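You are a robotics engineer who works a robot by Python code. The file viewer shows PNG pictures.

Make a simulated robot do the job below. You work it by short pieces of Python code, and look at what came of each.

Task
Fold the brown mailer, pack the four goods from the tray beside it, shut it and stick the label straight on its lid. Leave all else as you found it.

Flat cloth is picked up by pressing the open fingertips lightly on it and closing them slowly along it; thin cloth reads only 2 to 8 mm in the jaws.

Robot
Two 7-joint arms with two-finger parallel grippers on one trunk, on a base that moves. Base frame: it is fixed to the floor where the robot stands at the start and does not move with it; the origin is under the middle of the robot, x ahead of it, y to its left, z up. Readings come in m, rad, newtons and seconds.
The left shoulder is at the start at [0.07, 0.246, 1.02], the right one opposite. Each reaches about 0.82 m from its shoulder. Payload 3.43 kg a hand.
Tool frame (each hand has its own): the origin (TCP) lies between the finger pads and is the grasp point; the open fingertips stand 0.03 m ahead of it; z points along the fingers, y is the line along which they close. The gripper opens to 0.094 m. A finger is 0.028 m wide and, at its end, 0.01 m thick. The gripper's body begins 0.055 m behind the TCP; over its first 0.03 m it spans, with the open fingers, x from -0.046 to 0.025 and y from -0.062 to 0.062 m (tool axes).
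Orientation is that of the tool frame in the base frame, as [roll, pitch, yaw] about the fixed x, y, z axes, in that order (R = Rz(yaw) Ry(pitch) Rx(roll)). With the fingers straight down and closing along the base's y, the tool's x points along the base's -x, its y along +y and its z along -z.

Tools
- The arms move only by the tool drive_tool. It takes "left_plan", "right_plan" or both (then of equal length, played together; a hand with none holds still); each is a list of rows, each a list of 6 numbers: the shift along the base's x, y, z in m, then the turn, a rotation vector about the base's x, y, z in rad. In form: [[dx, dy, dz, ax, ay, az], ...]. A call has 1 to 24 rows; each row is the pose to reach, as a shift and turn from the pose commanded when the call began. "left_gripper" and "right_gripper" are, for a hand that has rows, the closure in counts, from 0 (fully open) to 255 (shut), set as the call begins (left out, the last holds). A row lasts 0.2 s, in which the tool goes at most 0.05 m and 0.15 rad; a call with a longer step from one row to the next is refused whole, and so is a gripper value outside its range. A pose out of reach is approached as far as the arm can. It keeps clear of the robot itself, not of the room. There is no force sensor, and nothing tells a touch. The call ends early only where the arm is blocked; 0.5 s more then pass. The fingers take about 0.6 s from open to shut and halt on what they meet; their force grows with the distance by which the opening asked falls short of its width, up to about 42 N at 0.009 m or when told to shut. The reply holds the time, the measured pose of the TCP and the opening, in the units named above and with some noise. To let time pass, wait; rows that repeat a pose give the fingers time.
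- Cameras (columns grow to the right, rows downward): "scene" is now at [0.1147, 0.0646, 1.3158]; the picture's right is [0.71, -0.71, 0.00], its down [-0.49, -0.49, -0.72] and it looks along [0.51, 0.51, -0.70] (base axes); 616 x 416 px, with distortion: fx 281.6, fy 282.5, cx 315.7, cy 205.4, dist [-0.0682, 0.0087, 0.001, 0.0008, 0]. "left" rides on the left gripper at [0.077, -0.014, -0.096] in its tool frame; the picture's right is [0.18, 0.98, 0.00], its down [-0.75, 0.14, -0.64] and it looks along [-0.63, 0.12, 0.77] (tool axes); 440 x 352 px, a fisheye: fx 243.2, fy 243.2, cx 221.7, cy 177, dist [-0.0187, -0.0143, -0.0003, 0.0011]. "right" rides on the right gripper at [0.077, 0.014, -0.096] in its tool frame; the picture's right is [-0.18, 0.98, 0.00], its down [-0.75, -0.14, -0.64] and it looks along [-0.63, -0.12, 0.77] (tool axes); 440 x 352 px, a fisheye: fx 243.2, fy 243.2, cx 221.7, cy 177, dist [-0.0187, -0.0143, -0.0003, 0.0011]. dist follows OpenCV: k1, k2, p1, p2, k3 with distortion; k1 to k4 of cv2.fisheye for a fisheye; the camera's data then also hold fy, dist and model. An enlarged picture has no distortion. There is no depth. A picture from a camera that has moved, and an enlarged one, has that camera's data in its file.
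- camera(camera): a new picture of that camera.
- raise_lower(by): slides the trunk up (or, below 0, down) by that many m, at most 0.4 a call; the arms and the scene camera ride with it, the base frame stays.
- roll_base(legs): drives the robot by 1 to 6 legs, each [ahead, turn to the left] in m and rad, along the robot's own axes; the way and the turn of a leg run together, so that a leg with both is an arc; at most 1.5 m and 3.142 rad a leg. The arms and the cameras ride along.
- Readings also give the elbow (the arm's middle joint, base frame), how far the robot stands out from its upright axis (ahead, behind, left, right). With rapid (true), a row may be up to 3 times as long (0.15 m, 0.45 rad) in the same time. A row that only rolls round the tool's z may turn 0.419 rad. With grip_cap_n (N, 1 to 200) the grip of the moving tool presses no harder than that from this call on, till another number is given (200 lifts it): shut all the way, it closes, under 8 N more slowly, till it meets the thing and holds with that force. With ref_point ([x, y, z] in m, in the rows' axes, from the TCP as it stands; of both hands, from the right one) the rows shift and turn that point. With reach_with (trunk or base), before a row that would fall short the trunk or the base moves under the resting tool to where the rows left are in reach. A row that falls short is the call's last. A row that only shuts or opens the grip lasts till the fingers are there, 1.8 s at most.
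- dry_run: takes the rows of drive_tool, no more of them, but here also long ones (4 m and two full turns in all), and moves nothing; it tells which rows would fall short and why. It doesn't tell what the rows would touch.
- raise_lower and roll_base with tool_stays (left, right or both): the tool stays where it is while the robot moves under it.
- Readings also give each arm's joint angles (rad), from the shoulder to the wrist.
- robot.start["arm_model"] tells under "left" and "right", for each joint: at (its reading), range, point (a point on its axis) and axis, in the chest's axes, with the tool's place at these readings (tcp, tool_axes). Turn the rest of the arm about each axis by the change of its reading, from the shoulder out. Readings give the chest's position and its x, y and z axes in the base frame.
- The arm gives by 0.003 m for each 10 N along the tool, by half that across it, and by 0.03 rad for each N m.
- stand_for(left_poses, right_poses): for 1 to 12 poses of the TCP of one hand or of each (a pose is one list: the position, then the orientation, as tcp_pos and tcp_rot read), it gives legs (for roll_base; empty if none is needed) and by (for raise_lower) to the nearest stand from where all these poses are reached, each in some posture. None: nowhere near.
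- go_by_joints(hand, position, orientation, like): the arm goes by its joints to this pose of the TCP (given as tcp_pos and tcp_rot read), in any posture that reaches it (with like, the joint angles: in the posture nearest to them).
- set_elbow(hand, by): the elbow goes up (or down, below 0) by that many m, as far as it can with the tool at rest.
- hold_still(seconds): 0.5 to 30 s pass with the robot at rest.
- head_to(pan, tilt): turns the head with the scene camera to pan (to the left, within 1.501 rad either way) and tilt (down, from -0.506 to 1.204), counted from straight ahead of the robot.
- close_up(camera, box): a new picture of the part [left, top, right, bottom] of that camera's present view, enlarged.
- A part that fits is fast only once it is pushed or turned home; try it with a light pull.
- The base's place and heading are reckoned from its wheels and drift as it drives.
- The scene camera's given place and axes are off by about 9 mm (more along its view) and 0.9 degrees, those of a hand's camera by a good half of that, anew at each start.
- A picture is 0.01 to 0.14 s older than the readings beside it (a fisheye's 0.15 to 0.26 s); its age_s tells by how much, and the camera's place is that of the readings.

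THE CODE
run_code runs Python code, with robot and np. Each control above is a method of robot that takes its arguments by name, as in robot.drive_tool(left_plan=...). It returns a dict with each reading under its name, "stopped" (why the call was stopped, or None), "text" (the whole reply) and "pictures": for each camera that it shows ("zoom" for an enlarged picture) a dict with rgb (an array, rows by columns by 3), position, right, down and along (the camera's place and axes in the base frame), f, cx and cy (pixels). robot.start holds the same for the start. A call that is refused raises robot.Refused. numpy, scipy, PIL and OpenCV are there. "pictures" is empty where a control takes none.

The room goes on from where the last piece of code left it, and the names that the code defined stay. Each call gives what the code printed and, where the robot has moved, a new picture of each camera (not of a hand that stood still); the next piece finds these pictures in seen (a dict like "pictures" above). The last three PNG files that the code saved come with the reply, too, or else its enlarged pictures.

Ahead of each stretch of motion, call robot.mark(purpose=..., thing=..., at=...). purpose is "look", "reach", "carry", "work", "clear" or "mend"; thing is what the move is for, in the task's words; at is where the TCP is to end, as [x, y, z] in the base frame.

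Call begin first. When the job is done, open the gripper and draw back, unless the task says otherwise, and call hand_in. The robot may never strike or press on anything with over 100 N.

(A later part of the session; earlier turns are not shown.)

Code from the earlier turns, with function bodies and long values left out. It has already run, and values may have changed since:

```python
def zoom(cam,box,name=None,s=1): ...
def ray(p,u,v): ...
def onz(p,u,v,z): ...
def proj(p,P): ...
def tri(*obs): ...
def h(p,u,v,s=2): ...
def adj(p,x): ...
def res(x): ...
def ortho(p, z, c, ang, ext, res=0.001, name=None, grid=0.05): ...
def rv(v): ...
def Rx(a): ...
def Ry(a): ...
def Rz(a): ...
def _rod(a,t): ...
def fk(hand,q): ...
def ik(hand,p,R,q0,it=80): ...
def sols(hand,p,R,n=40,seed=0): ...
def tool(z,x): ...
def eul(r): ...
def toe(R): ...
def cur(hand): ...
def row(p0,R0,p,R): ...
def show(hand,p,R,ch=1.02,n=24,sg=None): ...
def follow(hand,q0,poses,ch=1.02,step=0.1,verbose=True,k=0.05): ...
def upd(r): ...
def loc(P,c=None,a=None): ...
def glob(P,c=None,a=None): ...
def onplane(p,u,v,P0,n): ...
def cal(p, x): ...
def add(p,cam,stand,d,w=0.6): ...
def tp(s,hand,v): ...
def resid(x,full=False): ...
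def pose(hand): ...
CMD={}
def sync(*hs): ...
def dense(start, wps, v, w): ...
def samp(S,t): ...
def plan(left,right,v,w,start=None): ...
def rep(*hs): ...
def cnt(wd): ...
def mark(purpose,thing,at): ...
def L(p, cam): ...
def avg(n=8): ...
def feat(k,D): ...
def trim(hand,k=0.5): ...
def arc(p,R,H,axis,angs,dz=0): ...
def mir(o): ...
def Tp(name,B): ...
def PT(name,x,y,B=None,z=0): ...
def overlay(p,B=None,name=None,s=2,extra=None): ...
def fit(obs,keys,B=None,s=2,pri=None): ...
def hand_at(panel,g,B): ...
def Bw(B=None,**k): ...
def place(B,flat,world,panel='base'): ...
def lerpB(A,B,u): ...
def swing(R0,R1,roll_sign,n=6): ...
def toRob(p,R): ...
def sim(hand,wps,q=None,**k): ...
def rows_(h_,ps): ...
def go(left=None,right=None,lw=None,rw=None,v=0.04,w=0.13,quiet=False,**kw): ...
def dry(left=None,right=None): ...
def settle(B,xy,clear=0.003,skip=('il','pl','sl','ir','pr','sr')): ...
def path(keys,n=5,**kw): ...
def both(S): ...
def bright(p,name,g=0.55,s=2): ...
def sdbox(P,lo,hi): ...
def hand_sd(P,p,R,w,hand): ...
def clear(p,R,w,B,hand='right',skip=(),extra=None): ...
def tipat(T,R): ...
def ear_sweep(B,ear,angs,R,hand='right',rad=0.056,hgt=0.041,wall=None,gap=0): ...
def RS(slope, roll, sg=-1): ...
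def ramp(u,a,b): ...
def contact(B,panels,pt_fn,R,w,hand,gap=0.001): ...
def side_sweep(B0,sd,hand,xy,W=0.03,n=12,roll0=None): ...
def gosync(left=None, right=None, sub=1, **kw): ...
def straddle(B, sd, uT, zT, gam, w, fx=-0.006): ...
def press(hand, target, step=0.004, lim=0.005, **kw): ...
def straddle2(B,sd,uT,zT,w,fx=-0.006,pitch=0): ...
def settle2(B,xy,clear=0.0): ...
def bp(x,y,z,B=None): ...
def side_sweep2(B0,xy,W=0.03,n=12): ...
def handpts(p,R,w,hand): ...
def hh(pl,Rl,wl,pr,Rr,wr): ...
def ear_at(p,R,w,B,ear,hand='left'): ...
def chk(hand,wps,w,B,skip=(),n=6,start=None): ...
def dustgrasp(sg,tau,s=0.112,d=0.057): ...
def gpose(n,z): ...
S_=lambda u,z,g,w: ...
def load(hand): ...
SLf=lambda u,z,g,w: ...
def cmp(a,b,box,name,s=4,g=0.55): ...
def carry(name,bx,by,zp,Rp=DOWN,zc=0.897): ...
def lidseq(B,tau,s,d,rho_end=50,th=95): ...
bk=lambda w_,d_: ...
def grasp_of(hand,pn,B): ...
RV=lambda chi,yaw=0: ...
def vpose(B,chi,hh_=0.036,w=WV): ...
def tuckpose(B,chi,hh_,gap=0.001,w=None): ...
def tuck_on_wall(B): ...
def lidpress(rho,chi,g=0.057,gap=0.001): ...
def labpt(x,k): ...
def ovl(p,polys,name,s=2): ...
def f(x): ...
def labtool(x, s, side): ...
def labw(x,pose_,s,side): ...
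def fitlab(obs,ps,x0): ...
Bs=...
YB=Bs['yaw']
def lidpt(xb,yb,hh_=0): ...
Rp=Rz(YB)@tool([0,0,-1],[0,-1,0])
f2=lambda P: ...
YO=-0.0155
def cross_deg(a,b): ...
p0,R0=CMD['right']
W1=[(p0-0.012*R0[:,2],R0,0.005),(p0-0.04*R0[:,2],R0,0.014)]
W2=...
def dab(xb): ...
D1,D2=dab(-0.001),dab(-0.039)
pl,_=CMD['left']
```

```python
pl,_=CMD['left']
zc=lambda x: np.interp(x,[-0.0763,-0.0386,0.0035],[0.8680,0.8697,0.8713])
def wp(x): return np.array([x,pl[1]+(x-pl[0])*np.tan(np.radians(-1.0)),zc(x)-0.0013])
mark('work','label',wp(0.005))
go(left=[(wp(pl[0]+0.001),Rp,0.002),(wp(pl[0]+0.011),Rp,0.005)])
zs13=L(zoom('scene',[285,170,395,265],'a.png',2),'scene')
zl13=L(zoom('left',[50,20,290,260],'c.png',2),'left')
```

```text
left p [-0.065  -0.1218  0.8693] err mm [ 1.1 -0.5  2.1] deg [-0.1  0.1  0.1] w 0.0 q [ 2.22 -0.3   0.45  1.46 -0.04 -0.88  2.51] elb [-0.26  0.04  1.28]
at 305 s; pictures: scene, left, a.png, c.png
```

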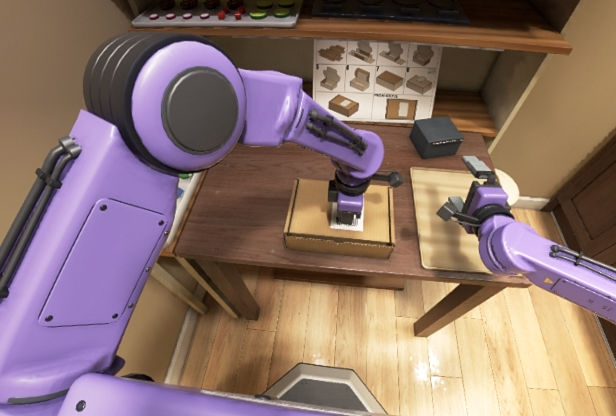

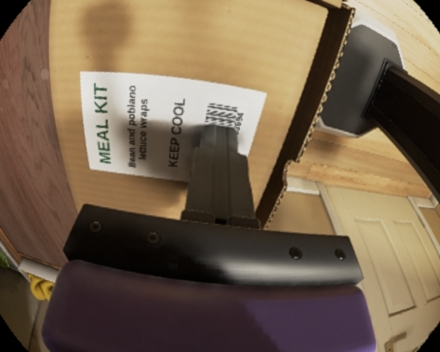

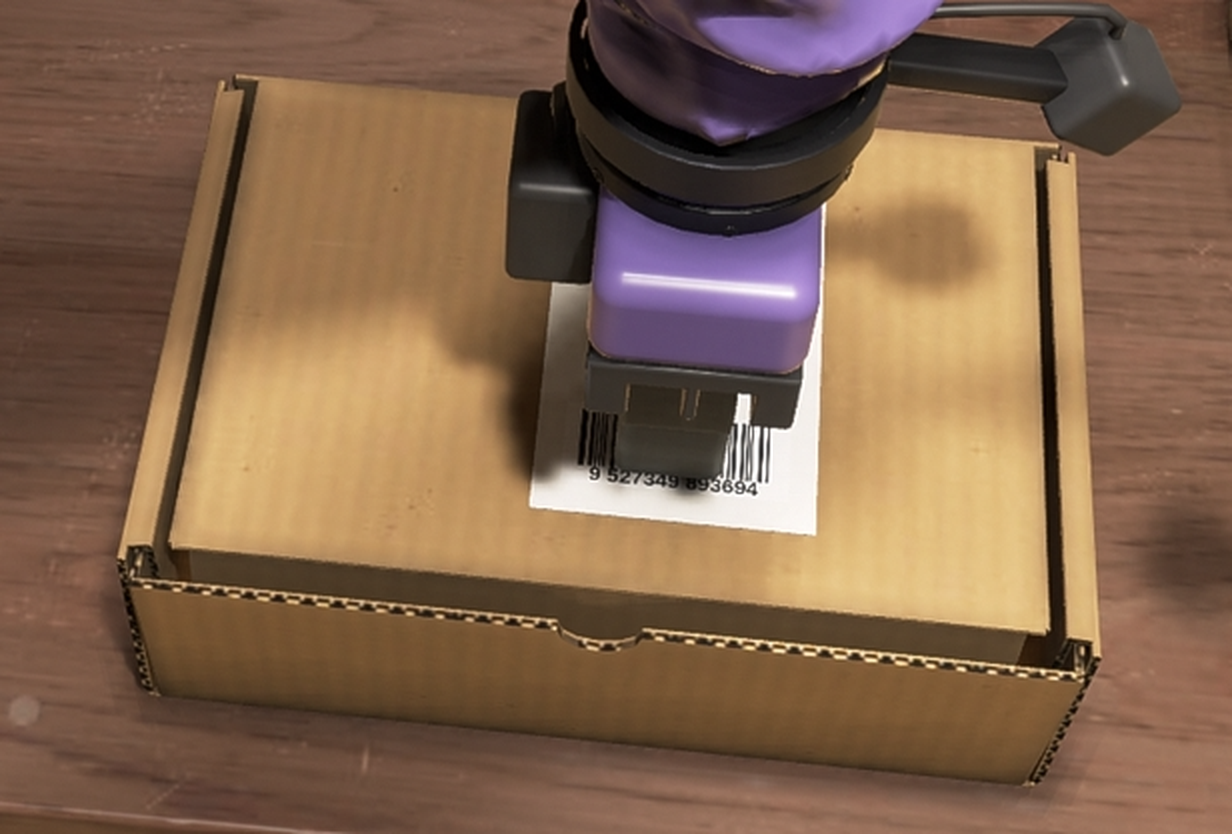

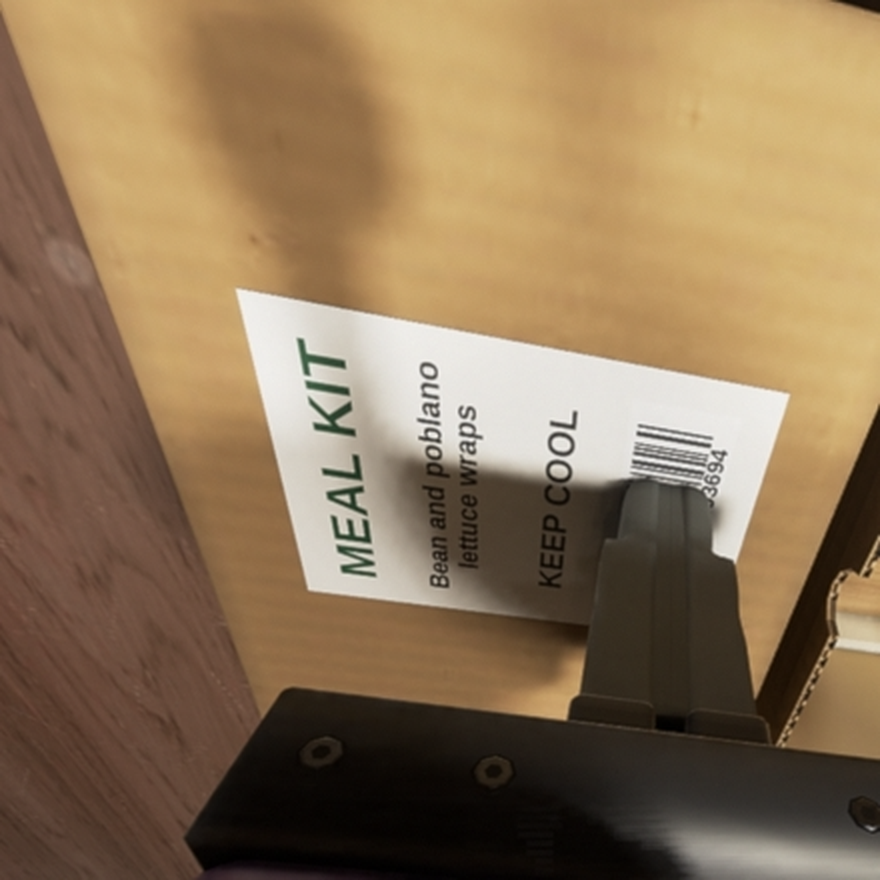

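```python
pl,_=CMD['left']
tgt=wp(pl[0]-0.0055)+[0,0,-0.0005]
mark('mend','brown mailer lid',tgt)
go(left=[(tgt,Rp,0.003)])
zs14=L(zoom('scene',[285,170,395,265],'a.png',2),'scene')
```

```text
left p [-0.0699 -0.1218  0.8682] err mm [ 1.7 -0.6  1.8] deg [-0.1 -0.4  0. ] w 0.0 q [ 2.23 -0.3   0.46  1.48 -0.07 -0.86  2.53] elb [-0.26  0.04  1.29]
at 306 s; pictures: scene, left, a.png
```

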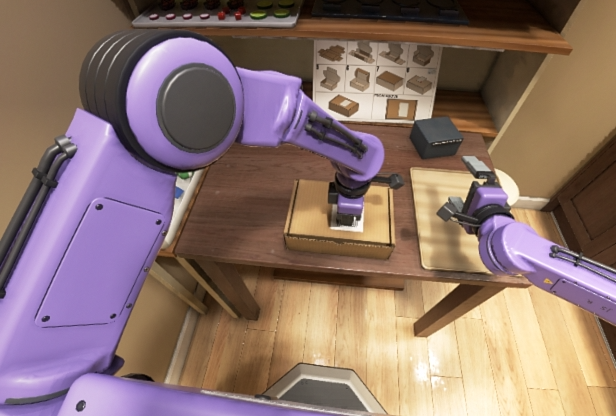

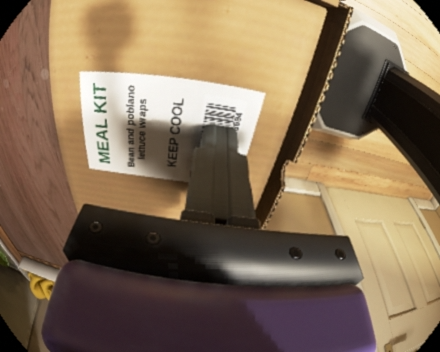

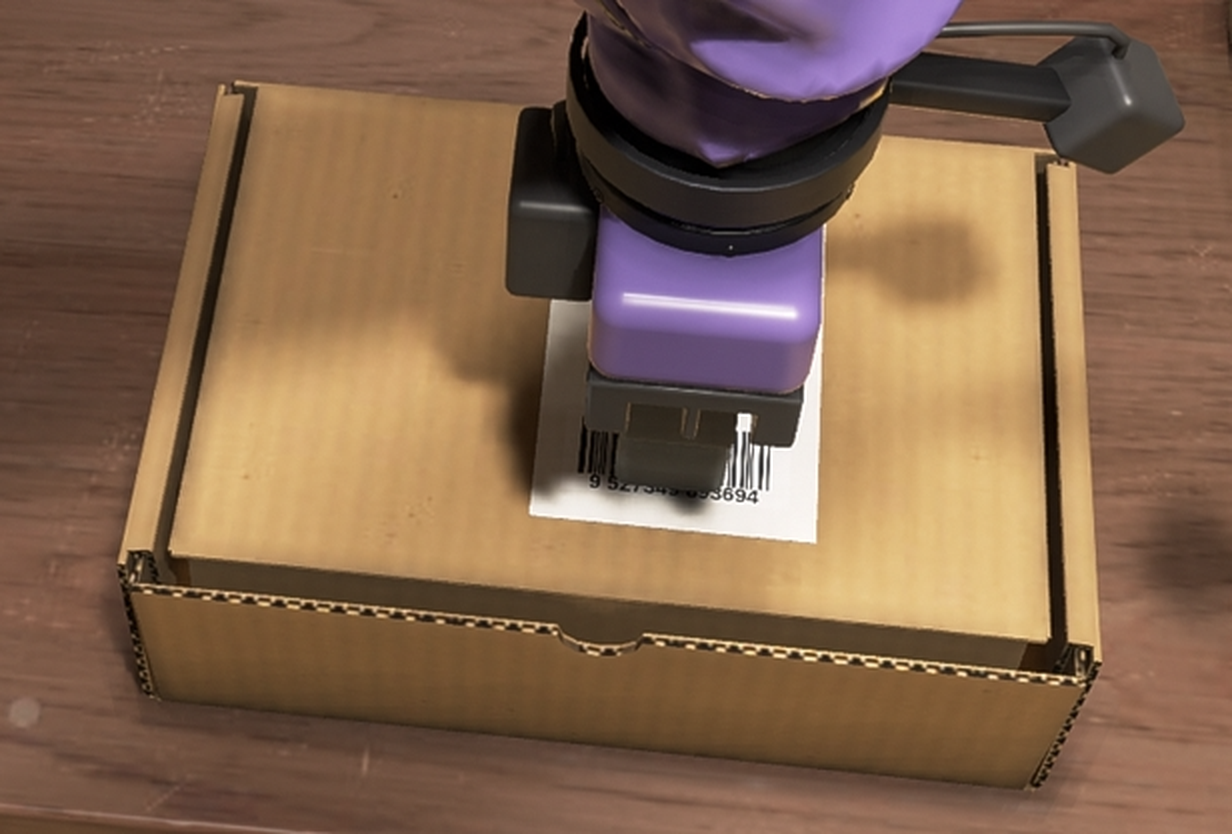

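```python
pl,_=CMD['left']
mark('clear','label',pl+[0.01,0,0.03])
go(left=[(pl+[0,0,0.008],Rp,0.008),(pl+[0.012,0,0.03],Rp,0.02)])
zs15=L(zoom('scene',[285,170,395,265],'a.png',2),'scene')
zl15=L(zoom('left',[60,0,380,260],'c.png',2),'left') if 0 else None
```

```text
left p [-0.0586 -0.122   0.8954] err mm [ 1.1 -0.8 -1. ] deg [-0.2 -0.1  0.1] w 0.0 q [ 2.26 -0.27  0.48  1.46 -0.02 -0.95  2.52] elb [-0.26  0.04  1.29]
at 307 s; pictures: scene, left, a.png
```

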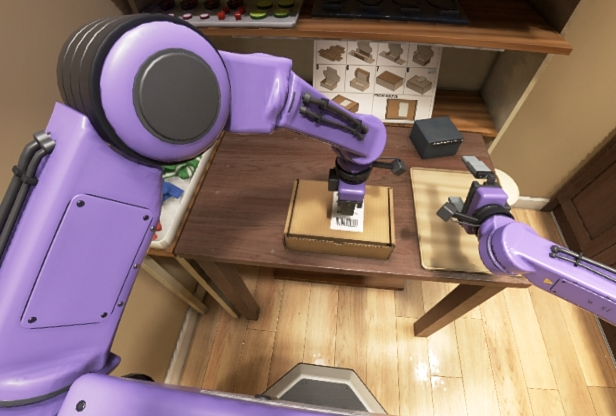

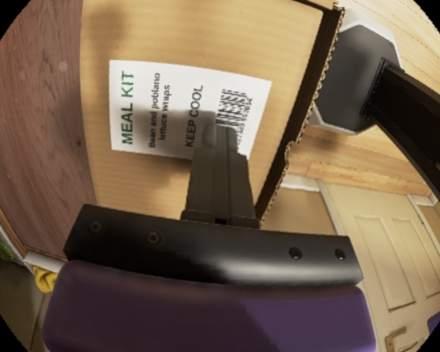

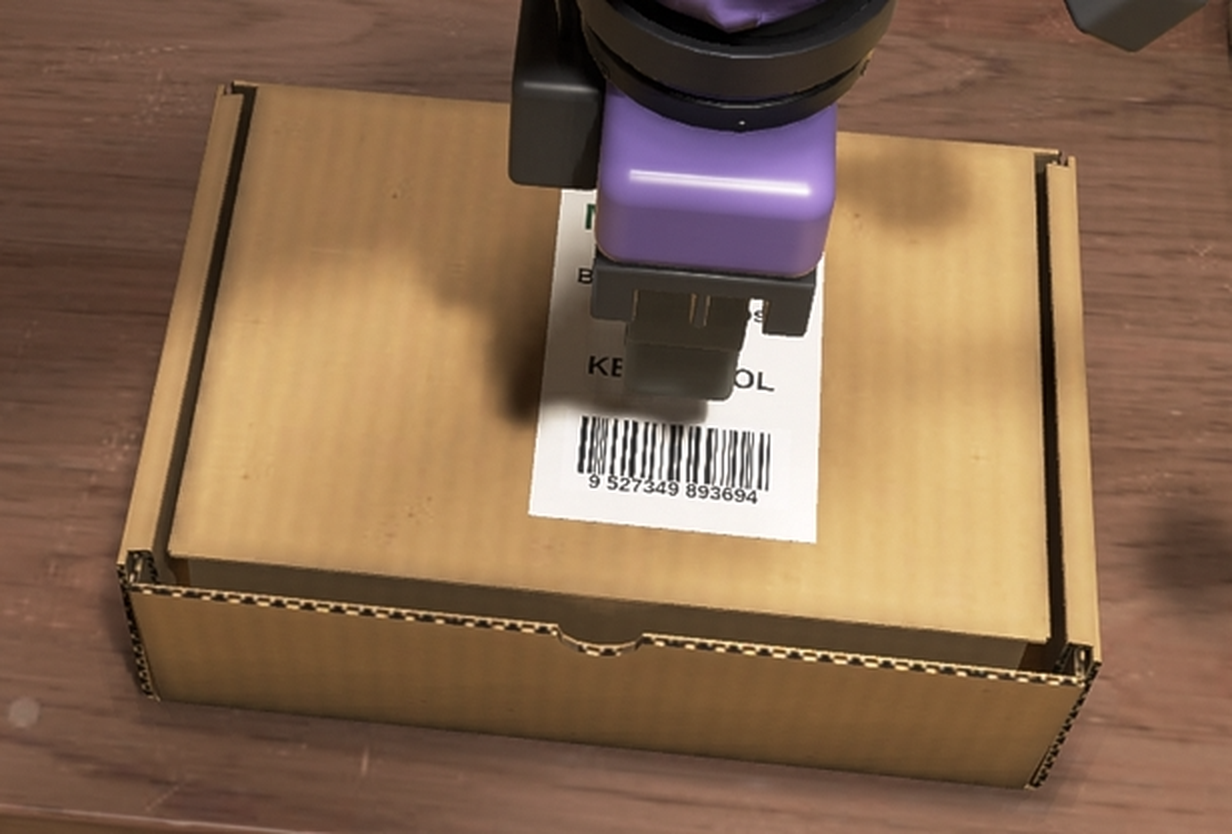

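```python
def boxfit(p,lidFL,lidFR,bkL,bkR,frL,frR,sl0,sr0,sl1,sr1,B):
    return fit([(p,'lid',0.3175,0.1135,*lidFL),(p,'lid',0.3175,-0.1135,*lidFR),(p,'back',0.159,0.1225,*bkL),(p,'back',0.159,-0.1225,*bkR),(p,'front',-0.158,0.1225,*frL),(p,'front',-0.158,-0.1225,*frR),
      (p,'sl',-0.0825,0.203,*sl0),(p,'sr',-0.0825,-0.203,*sr0),(p,'sl',0.0825,0.203,*sl1),(p,'sr',0.0825,-0.203,*sr1)],['x','y','yaw','lid','back','front'],B)
B2=boxfit(zs15,(169,552),(1050,640),(233,83),(1060,151),(131,587),(1089,683),(119,565),(1099,662),(220,87),(1073,157),Bs)
RLq=Rz(YB)@Rx(-12)@tool([0,0,-1],[0,-1,0]);print(RLq[:,2])
RRq=RV(65,YB)
ex=Rz(B2['yaw'])[:,0]
back_top=PT('back',0.159,0.003,B2,z=-0.0015);print(back_top)
front_pt=PT('front',-0.081-0.064,0,B2,z=-0.0015);print(front_pt)
PLq=tipat(back_top+0.010*ex+[0,0,-0.012],RLq)      # touching
PRq=front_pt-RRq@[0,0.010,0.03]
WL=[(tipat(lidpt(0.06,0,0.03),RLq),RLq),(PLq+0.008*ex+[0,0,0.026],RLq,0.02),(PLq+0.007*ex+[0,0,0.008],RLq,0.012),(PLq+0.004*ex,RLq,0.008)]
WR=[(np.array([-0.11,-0.26,0.93]),RV(70,0)),(PRq-0.025*ex+[0,-0.04,0.05],RRq,0.03),(PRq-0.018*ex+[0,-0.005,0.008],RRq,0.02),(PRq-0.005*ex,RRq,0.01)]
sim('left',WL);sim('right',WR);chk('left',WL,0.0,B2);chk('right',WR,0.0,B2);dry(left=WL,right=WR)
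```

```text
{'x': -0.0365, 'y': -0.1074, 'yaw': -0.9, 'lid': 92.8, 'back': 88.3, 'front': 84.8} res [3.  2.  1.2 1.7 0.5 2.  0.8 0.5 0.3 0.4]
[-0.003  -0.2079 -0.9781]
[ 0.0483 -0.1057  0.8398]
[-0.1248 -0.1061  0.8255]
   [ 2.05 -0.08  0.51  1.17  0.   -1.02  2.32] [0.34 0.21 0.11] err 0.000 jump 0.07
   [ 1.85 -0.13  0.5   0.82  0.04 -1.2   2.31] [0.35 0.19 0.05] err 0.000 jump 0.13
   [ 1.81 -0.14  0.49  0.8   0.03 -1.17  2.29] [0.35 0.19 0.04] err 0.000 jump 0.04
   [ 1.81 -0.14  0.49  0.82  0.02 -1.15  2.29] [0.35 0.19 0.04] err 0.000 jump 0.02
   [ 1.    1.02  1.54  2.45 -0.78  1.71 -0.48] [ 0.22 -0.48 -0.1 ] err 0.000 jump 0.10
   [ 0.9   0.52  1.39  2.3  -1.16  2.29 -0.75] [ 0.27 -0.36 -0.17] err 0.000 jump 0.08
   [ 0.82  0.39  1.39  2.1  -1.16  2.2  -0.67] [ 0.27 -0.33 -0.19] err 0.000 jump 0.07
   [ 0.81  0.38  1.41  2.05 -1.12  2.13 -0.63] [ 0.27 -0.33 -0.2 ] err 0.000 jump 0.07
[ 0.0212 -0.1018  0.8996] {}
[ 0.0664 -0.0997  0.8832] {}
[ 0.0654 -0.0997  0.8652] {'f:back': 8, 'f:lid': 8}
[ 0.0624 -0.0996  0.8572] {'f:back': 5, 'f:lid': 5}
[-0.11 -0.26  0.93] {}
[-0.1812 -0.1452  0.8791] {}
[-0.1742 -0.1103  0.8371] {}
[-0.1612 -0.1055  0.8291] {'f:front': 7}
every row is in reach
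at 307 s; pictures: scene
```

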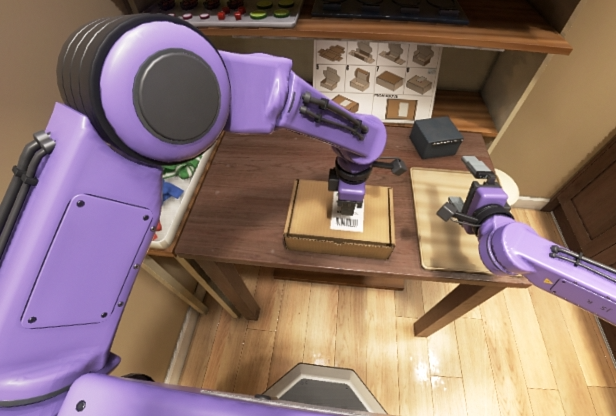

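```python
WR[0]=(np.array([-0.10,-0.255,0.925]),RV(70,0))
chk('right',WR,0.03,B2)
mark('mend','brown mailer',PRq)
go(left=WL,right=WR,rw=0.0,v=0.04,w=0.12)
zs16=L(zoom('scene',[285,170,395,265],'a.png',2),'scene')
zr16=L(zoom('right',[130,50,310,230],'b.png',2),'right')
zl16=L(zoom('left',[140,40,320,220],'c.png',2),'left')
```

```text
[-0.1   -0.255  0.925] {}
[-0.1812 -0.1452  0.8791] {}
[-0.1742 -0.1103  0.8371] {}
[-0.1612 -0.1055  0.8291] {'f:front': -1}
left p [ 0.0635 -0.0997  0.8579] err mm [ 1.1 -0.1  0.7] deg [-0.   0.  -0.2] w 0.0 q [ 1.81 -0.15  0.46  0.82  0.06 -1.14  2.27] elb [-0.21  0.08  1.18]
right p [-0.1611 -0.1057  0.8299] err mm [ 0.2 -0.2  0.8] deg [0.  0.  0.1] w 0.0001 q [ 0.78  0.39  1.43  2.06 -1.13  2.11 -0.64] elb [-0.3  -0.44  0.94]
at 310 s; pictures: scene, right, left, a.png, b.png, c.png
```

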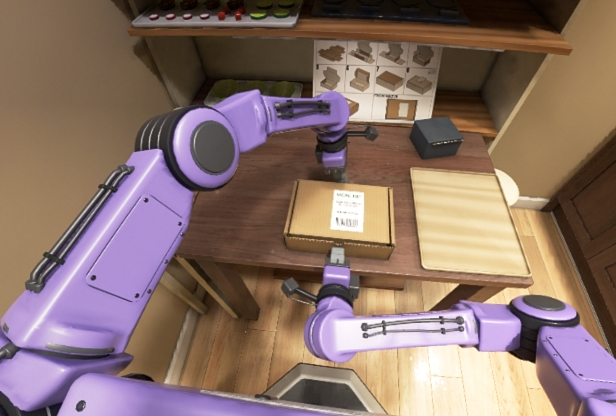

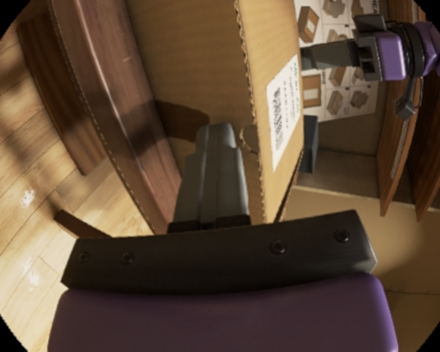

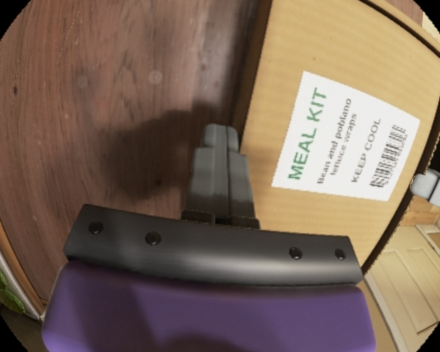

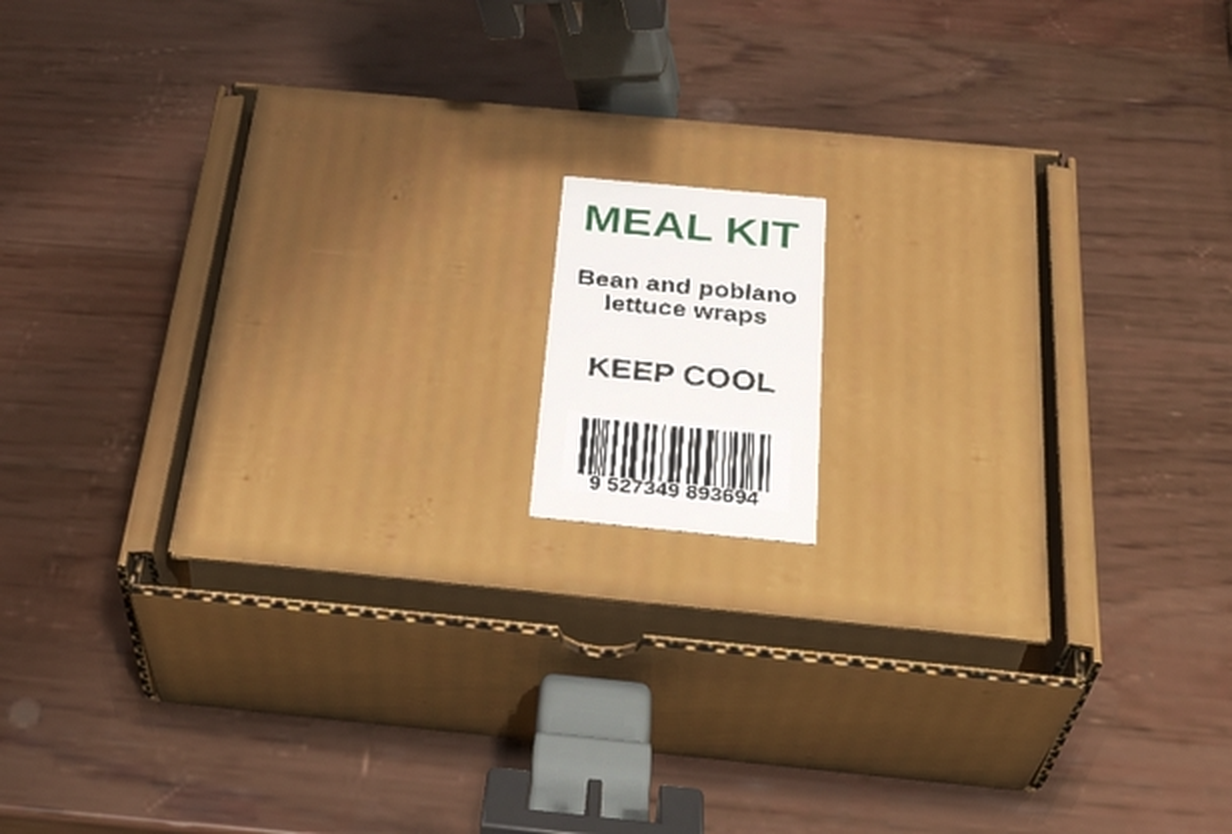

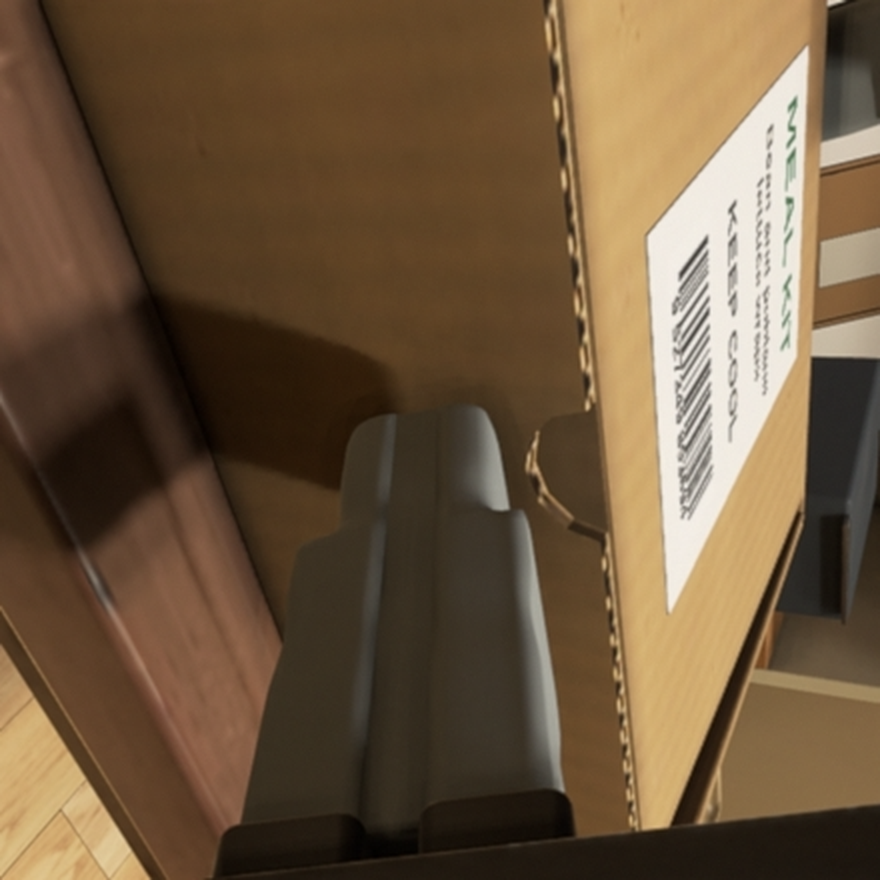

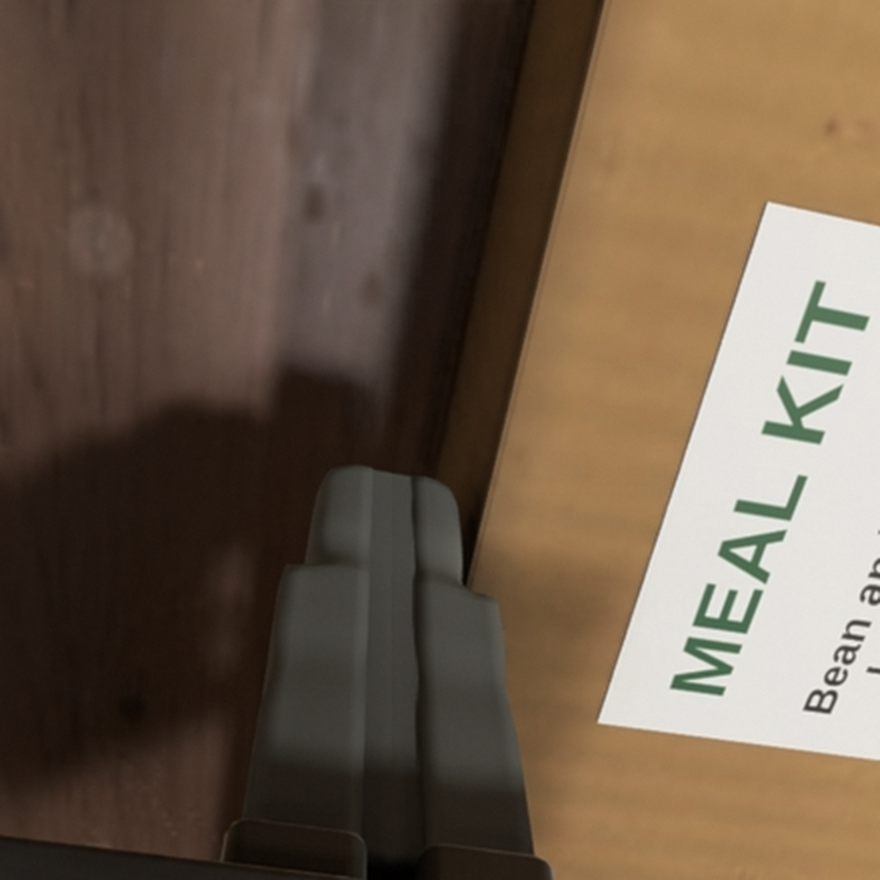

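```python
pl,_=CMD['left'];pr,_=CMD['right']
mark('mend','brown mailer',pr+0.009*ex)
go(left=[(pl-0.008*ex,RLq)],right=[(pr+0.009*ex,RRq)],v=0.003)
zs17=L(zoom('scene',[285,170,395,265],'a.png',2),'scene')
zr17=L(zoom('right',[130,50,310,230],'b.png',2),'right')
zl17=L(zoom('left',[140,40,320,220],'c.png',2),'left')
```

```text
left p [ 0.0555 -0.0993  0.8578] err mm [1.1 0.2 0.6] deg [ 0.1 -0.3 -0.1] w 0.0 q [ 1.84 -0.13  0.49  0.89  0.   -1.1   2.28] elb [-0.21  0.09  1.19]
right p [-0.1537 -0.1065  0.8298] err mm [-1.4 -0.9  0.7] deg [0.1 0.  0.1] w 0.0001 q [ 0.79  0.39  1.44  2.04 -1.1   2.08 -0.62] elb [-0.3  -0.44  0.94]
at 312 s; pictures: scene, right, left, a.png, b.png, c.png
```

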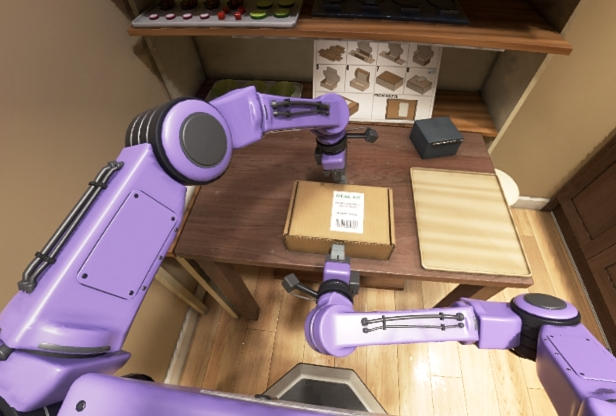

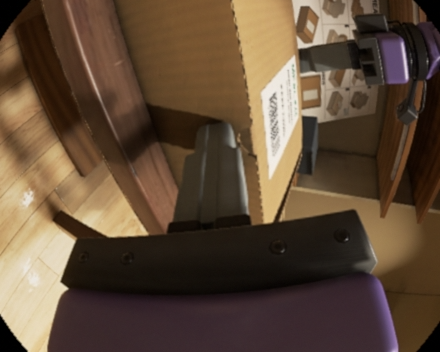

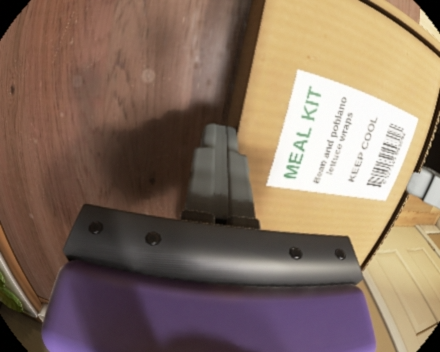

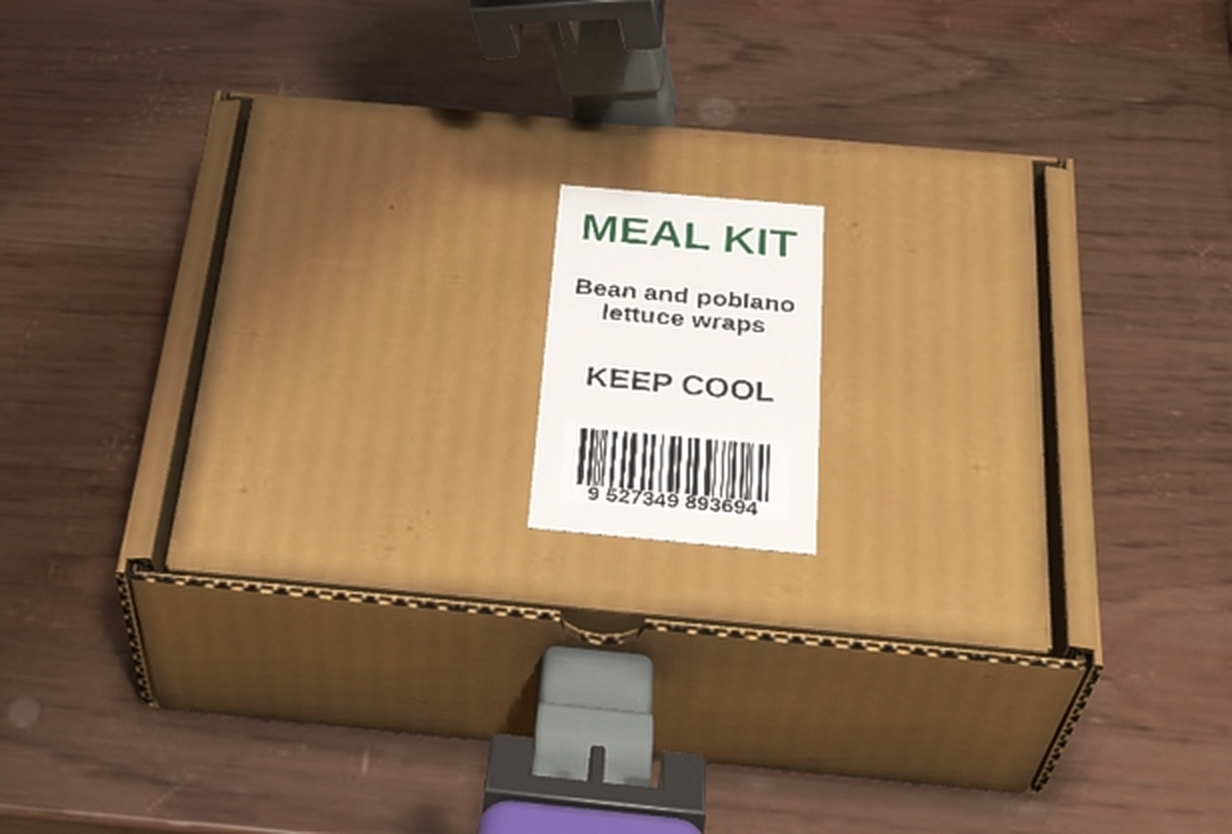

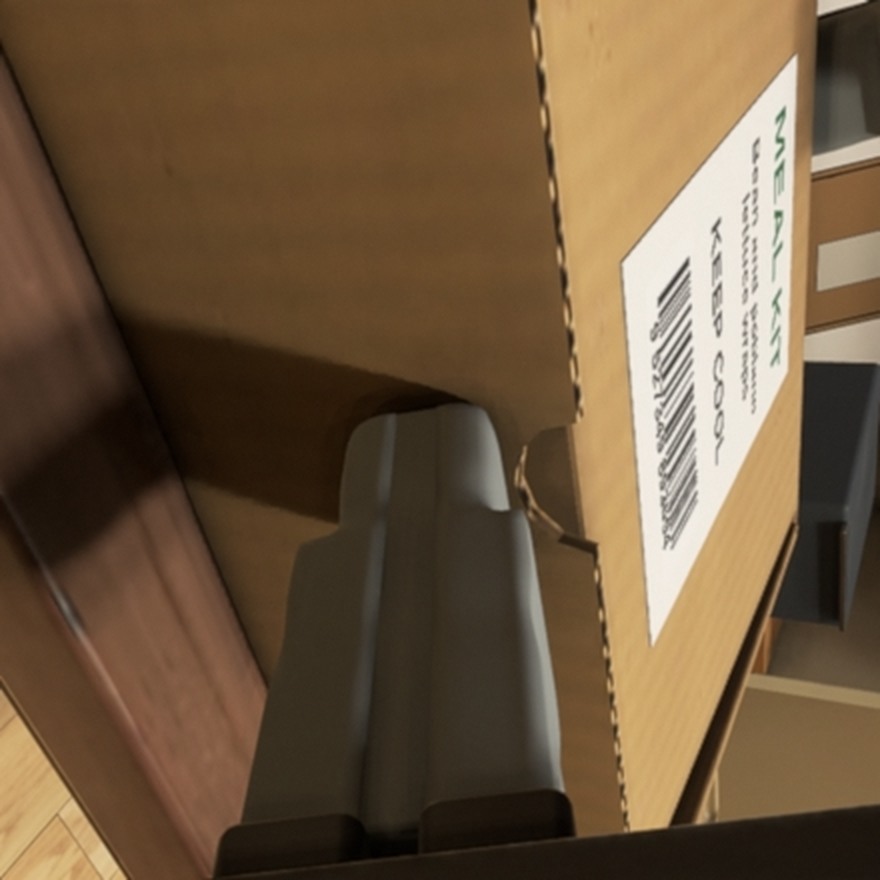

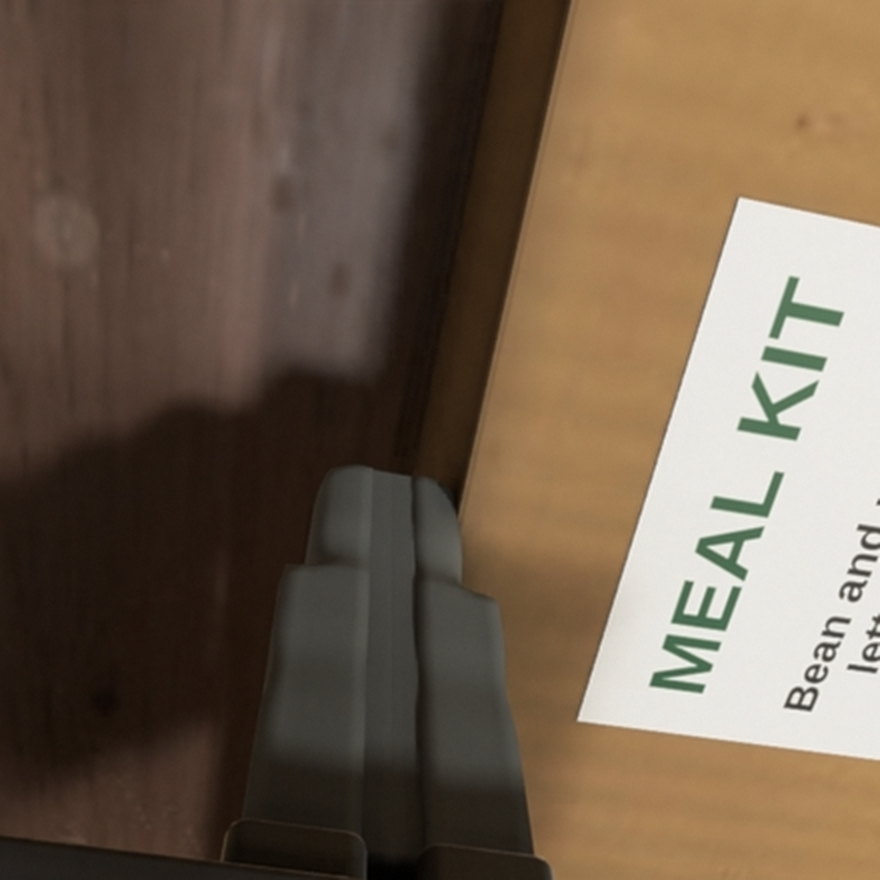

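```python
pl,_=CMD['left'];pr,_=CMD['right']
mark('clear','brown mailer',pr-0.02*ex+[0,0,0.015])
go(left=[(pl+0.007*ex,RLq,0.005),(pl+0.012*ex+[0,0.005,0.03],RLq,0.018)],right=[(pr-0.009*ex,RRq,0.006),(pr-0.02*ex+[0,-0.005,0.015],RRq,0.012)])
zs18=L(zoom('scene',[285,170,395,265],'a.png',2),'scene')
zr18=L(zoom('right',[130,0,330,200],'b.png',2),'right')
```

```text
left p [ 0.0671 -0.0955  0.8866] err mm [ 0.7 -0.8 -0.6] deg [-0.1  0.  -0.1] w 0.0 q [ 1.86 -0.12  0.5   0.83  0.04 -1.2   2.3 ] elb [-0.21  0.09  1.2 ]
right p [-0.1722 -0.1102  0.844 ] err mm [ 0.   0.1 -0.1] deg [0.  0.  0.1] w 0.0001 q [ 0.79  0.4   1.43  2.12 -1.17  2.18 -0.7 ] elb [-0.3  -0.44  0.94]
at 313 s; pictures: scene, right, left, a.png, b.png
```

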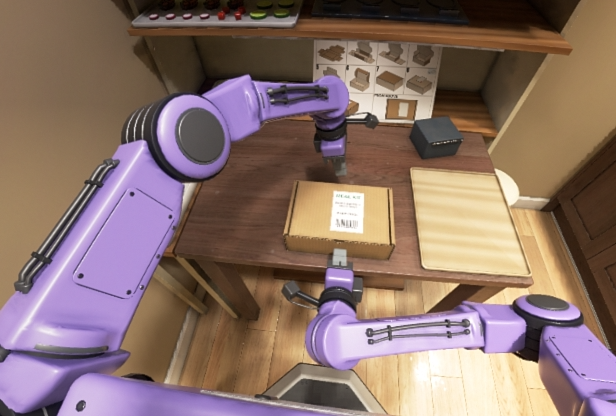

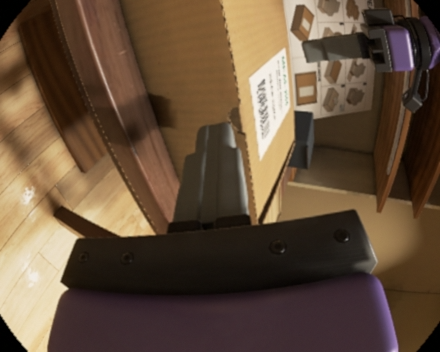

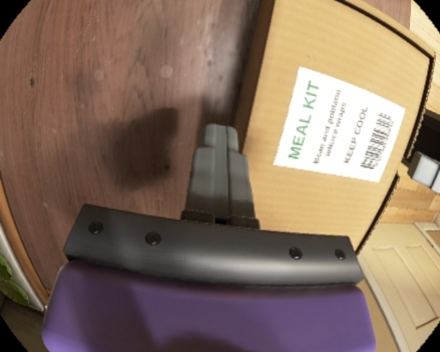

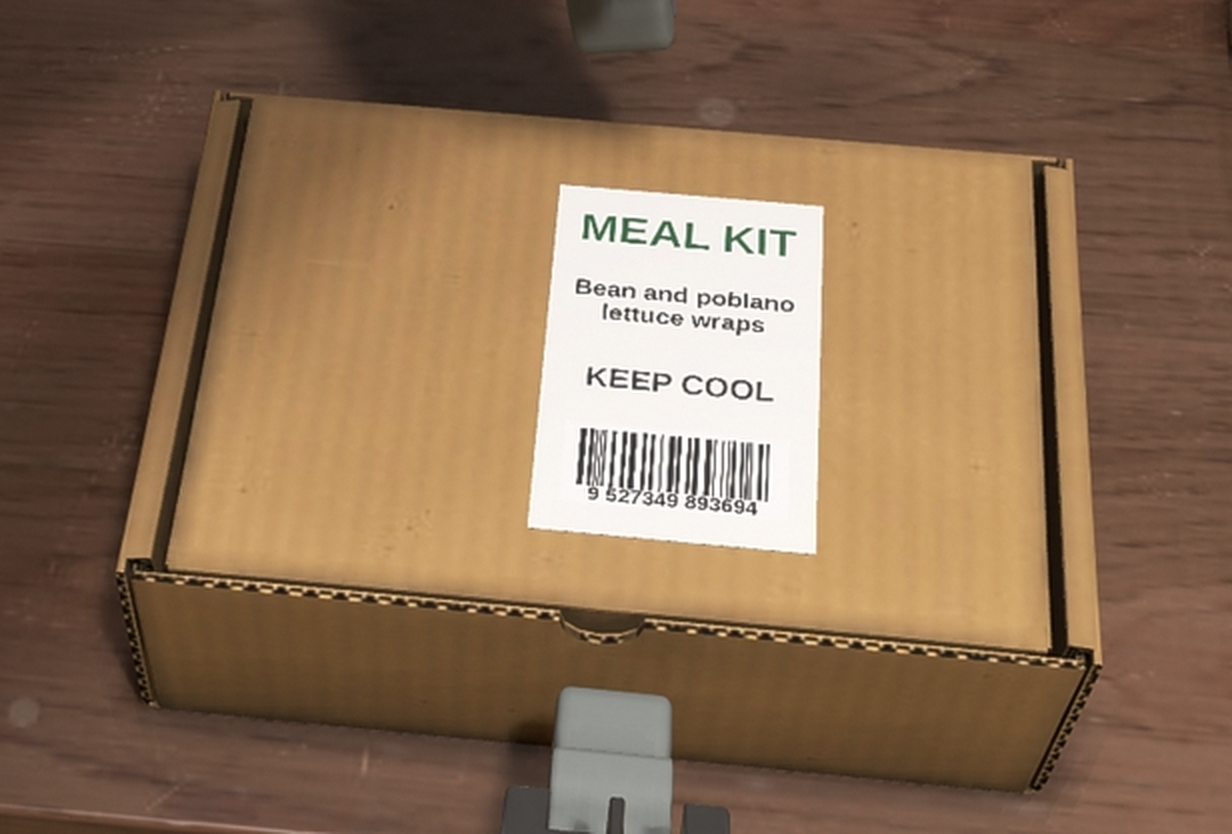

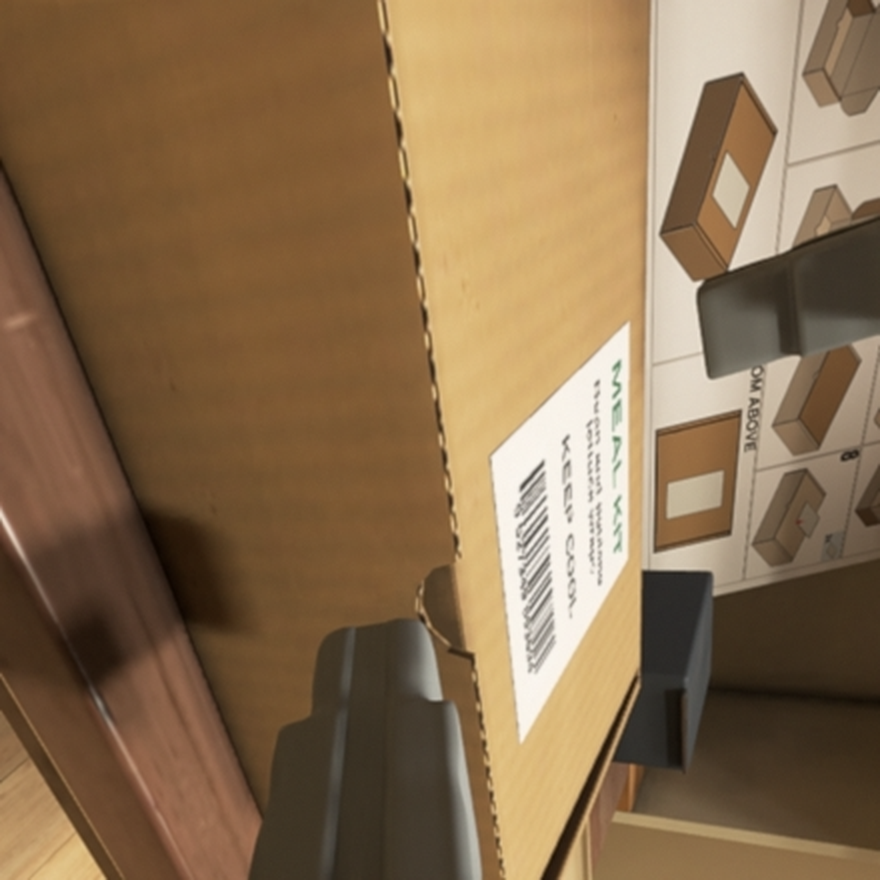

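```python
WR1=[(PRq-0.025*ex+[0,-0.04,0.075],RRq)]
WL1=[(np.array([0.06,-0.06,0.935]),RLq)]
WR2=[(np.array([-0.10,-0.255,0.945]),RV(68,0)),(np.array([-0.02,-0.38,0.96]),RV(68,4))]
WL2=[(np.array([0.02,0.05,0.975]),RLq),(np.array([-0.03,0.14,0.985]),RLq)]
sim('left',WL1+WL2);sim('right',WR1+WR2);chk('right',WR2,0.094,B2,start=WR1[0]);chk('left',WL2,0.094,B2,start=WL1[0])
if dry(left=WL1+WL2,right=WR1+WR2):
    mark('clear','brown mailer',WR2[-1][0])
    go(left=WL1,right=WR1,v=0.035,quiet=True)
    go(left=WL2,right=WR2,lw=0.094,rw=0.094,v=0.04,grip_cap_n=40)
    zs19=L(zoom('scene',[275,165,405,270],'a.png',2),'scene')
```

```text
[ 2.03 -0.02  0.51  1.02  0.05 -1.21  2.29] [0.34 0.23 0.11] err 0.000 jump 0.06
   [ 2.31  0.25  0.4   1.41  0.01 -1.13  2.15] [0.3  0.31 0.17] err 0.000 jump 0.08
   [ 2.52  0.44  0.23  1.67 -0.06 -1.09  2.02] [0.25 0.36 0.2 ] err 0.000 jump 0.05
   [ 0.82  0.52  1.51  2.35 -1.21  2.32 -0.89] [ 0.26 -0.37 -0.18] err 0.000 jump 0.06
   [ 0.9   0.99  1.72  2.45 -0.68  1.71 -0.59] [ 0.22 -0.47 -0.11] err 0.000 jump 0.08
   [ 1.06  1.36  1.75  2.26 -0.18  0.95 -0.37] [ 0.15 -0.52 -0.04] err 0.000 jump 0.10
[-0.1   -0.255  0.945] {}
[-0.02 -0.38  0.96] {}
[0.02  0.05  0.975] {}
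[-0.03   0.14   0.985] {}
every row is in reach
left p [-0.0305  0.137   0.9857] err mm [-0.5 -3.   0.7] deg [ 0.  -0.3 -0.1] w 0.0939 q [ 2.52  0.48  0.27  1.68 -0.13 -1.1   2.08] elb [-0.31  0.27  1.33]
right p [-0.0192 -0.3818  0.9614] err mm [ 0.8 -1.8  1.4] deg [-0.   0.2 -0.2] w 0.094 q [ 0.99  1.37  1.83  2.26 -0.17  0.96 -0.39] elb [-0.42 -0.63  1.1 ]
at 316 s; pictures: scene, right, left, a.png
```

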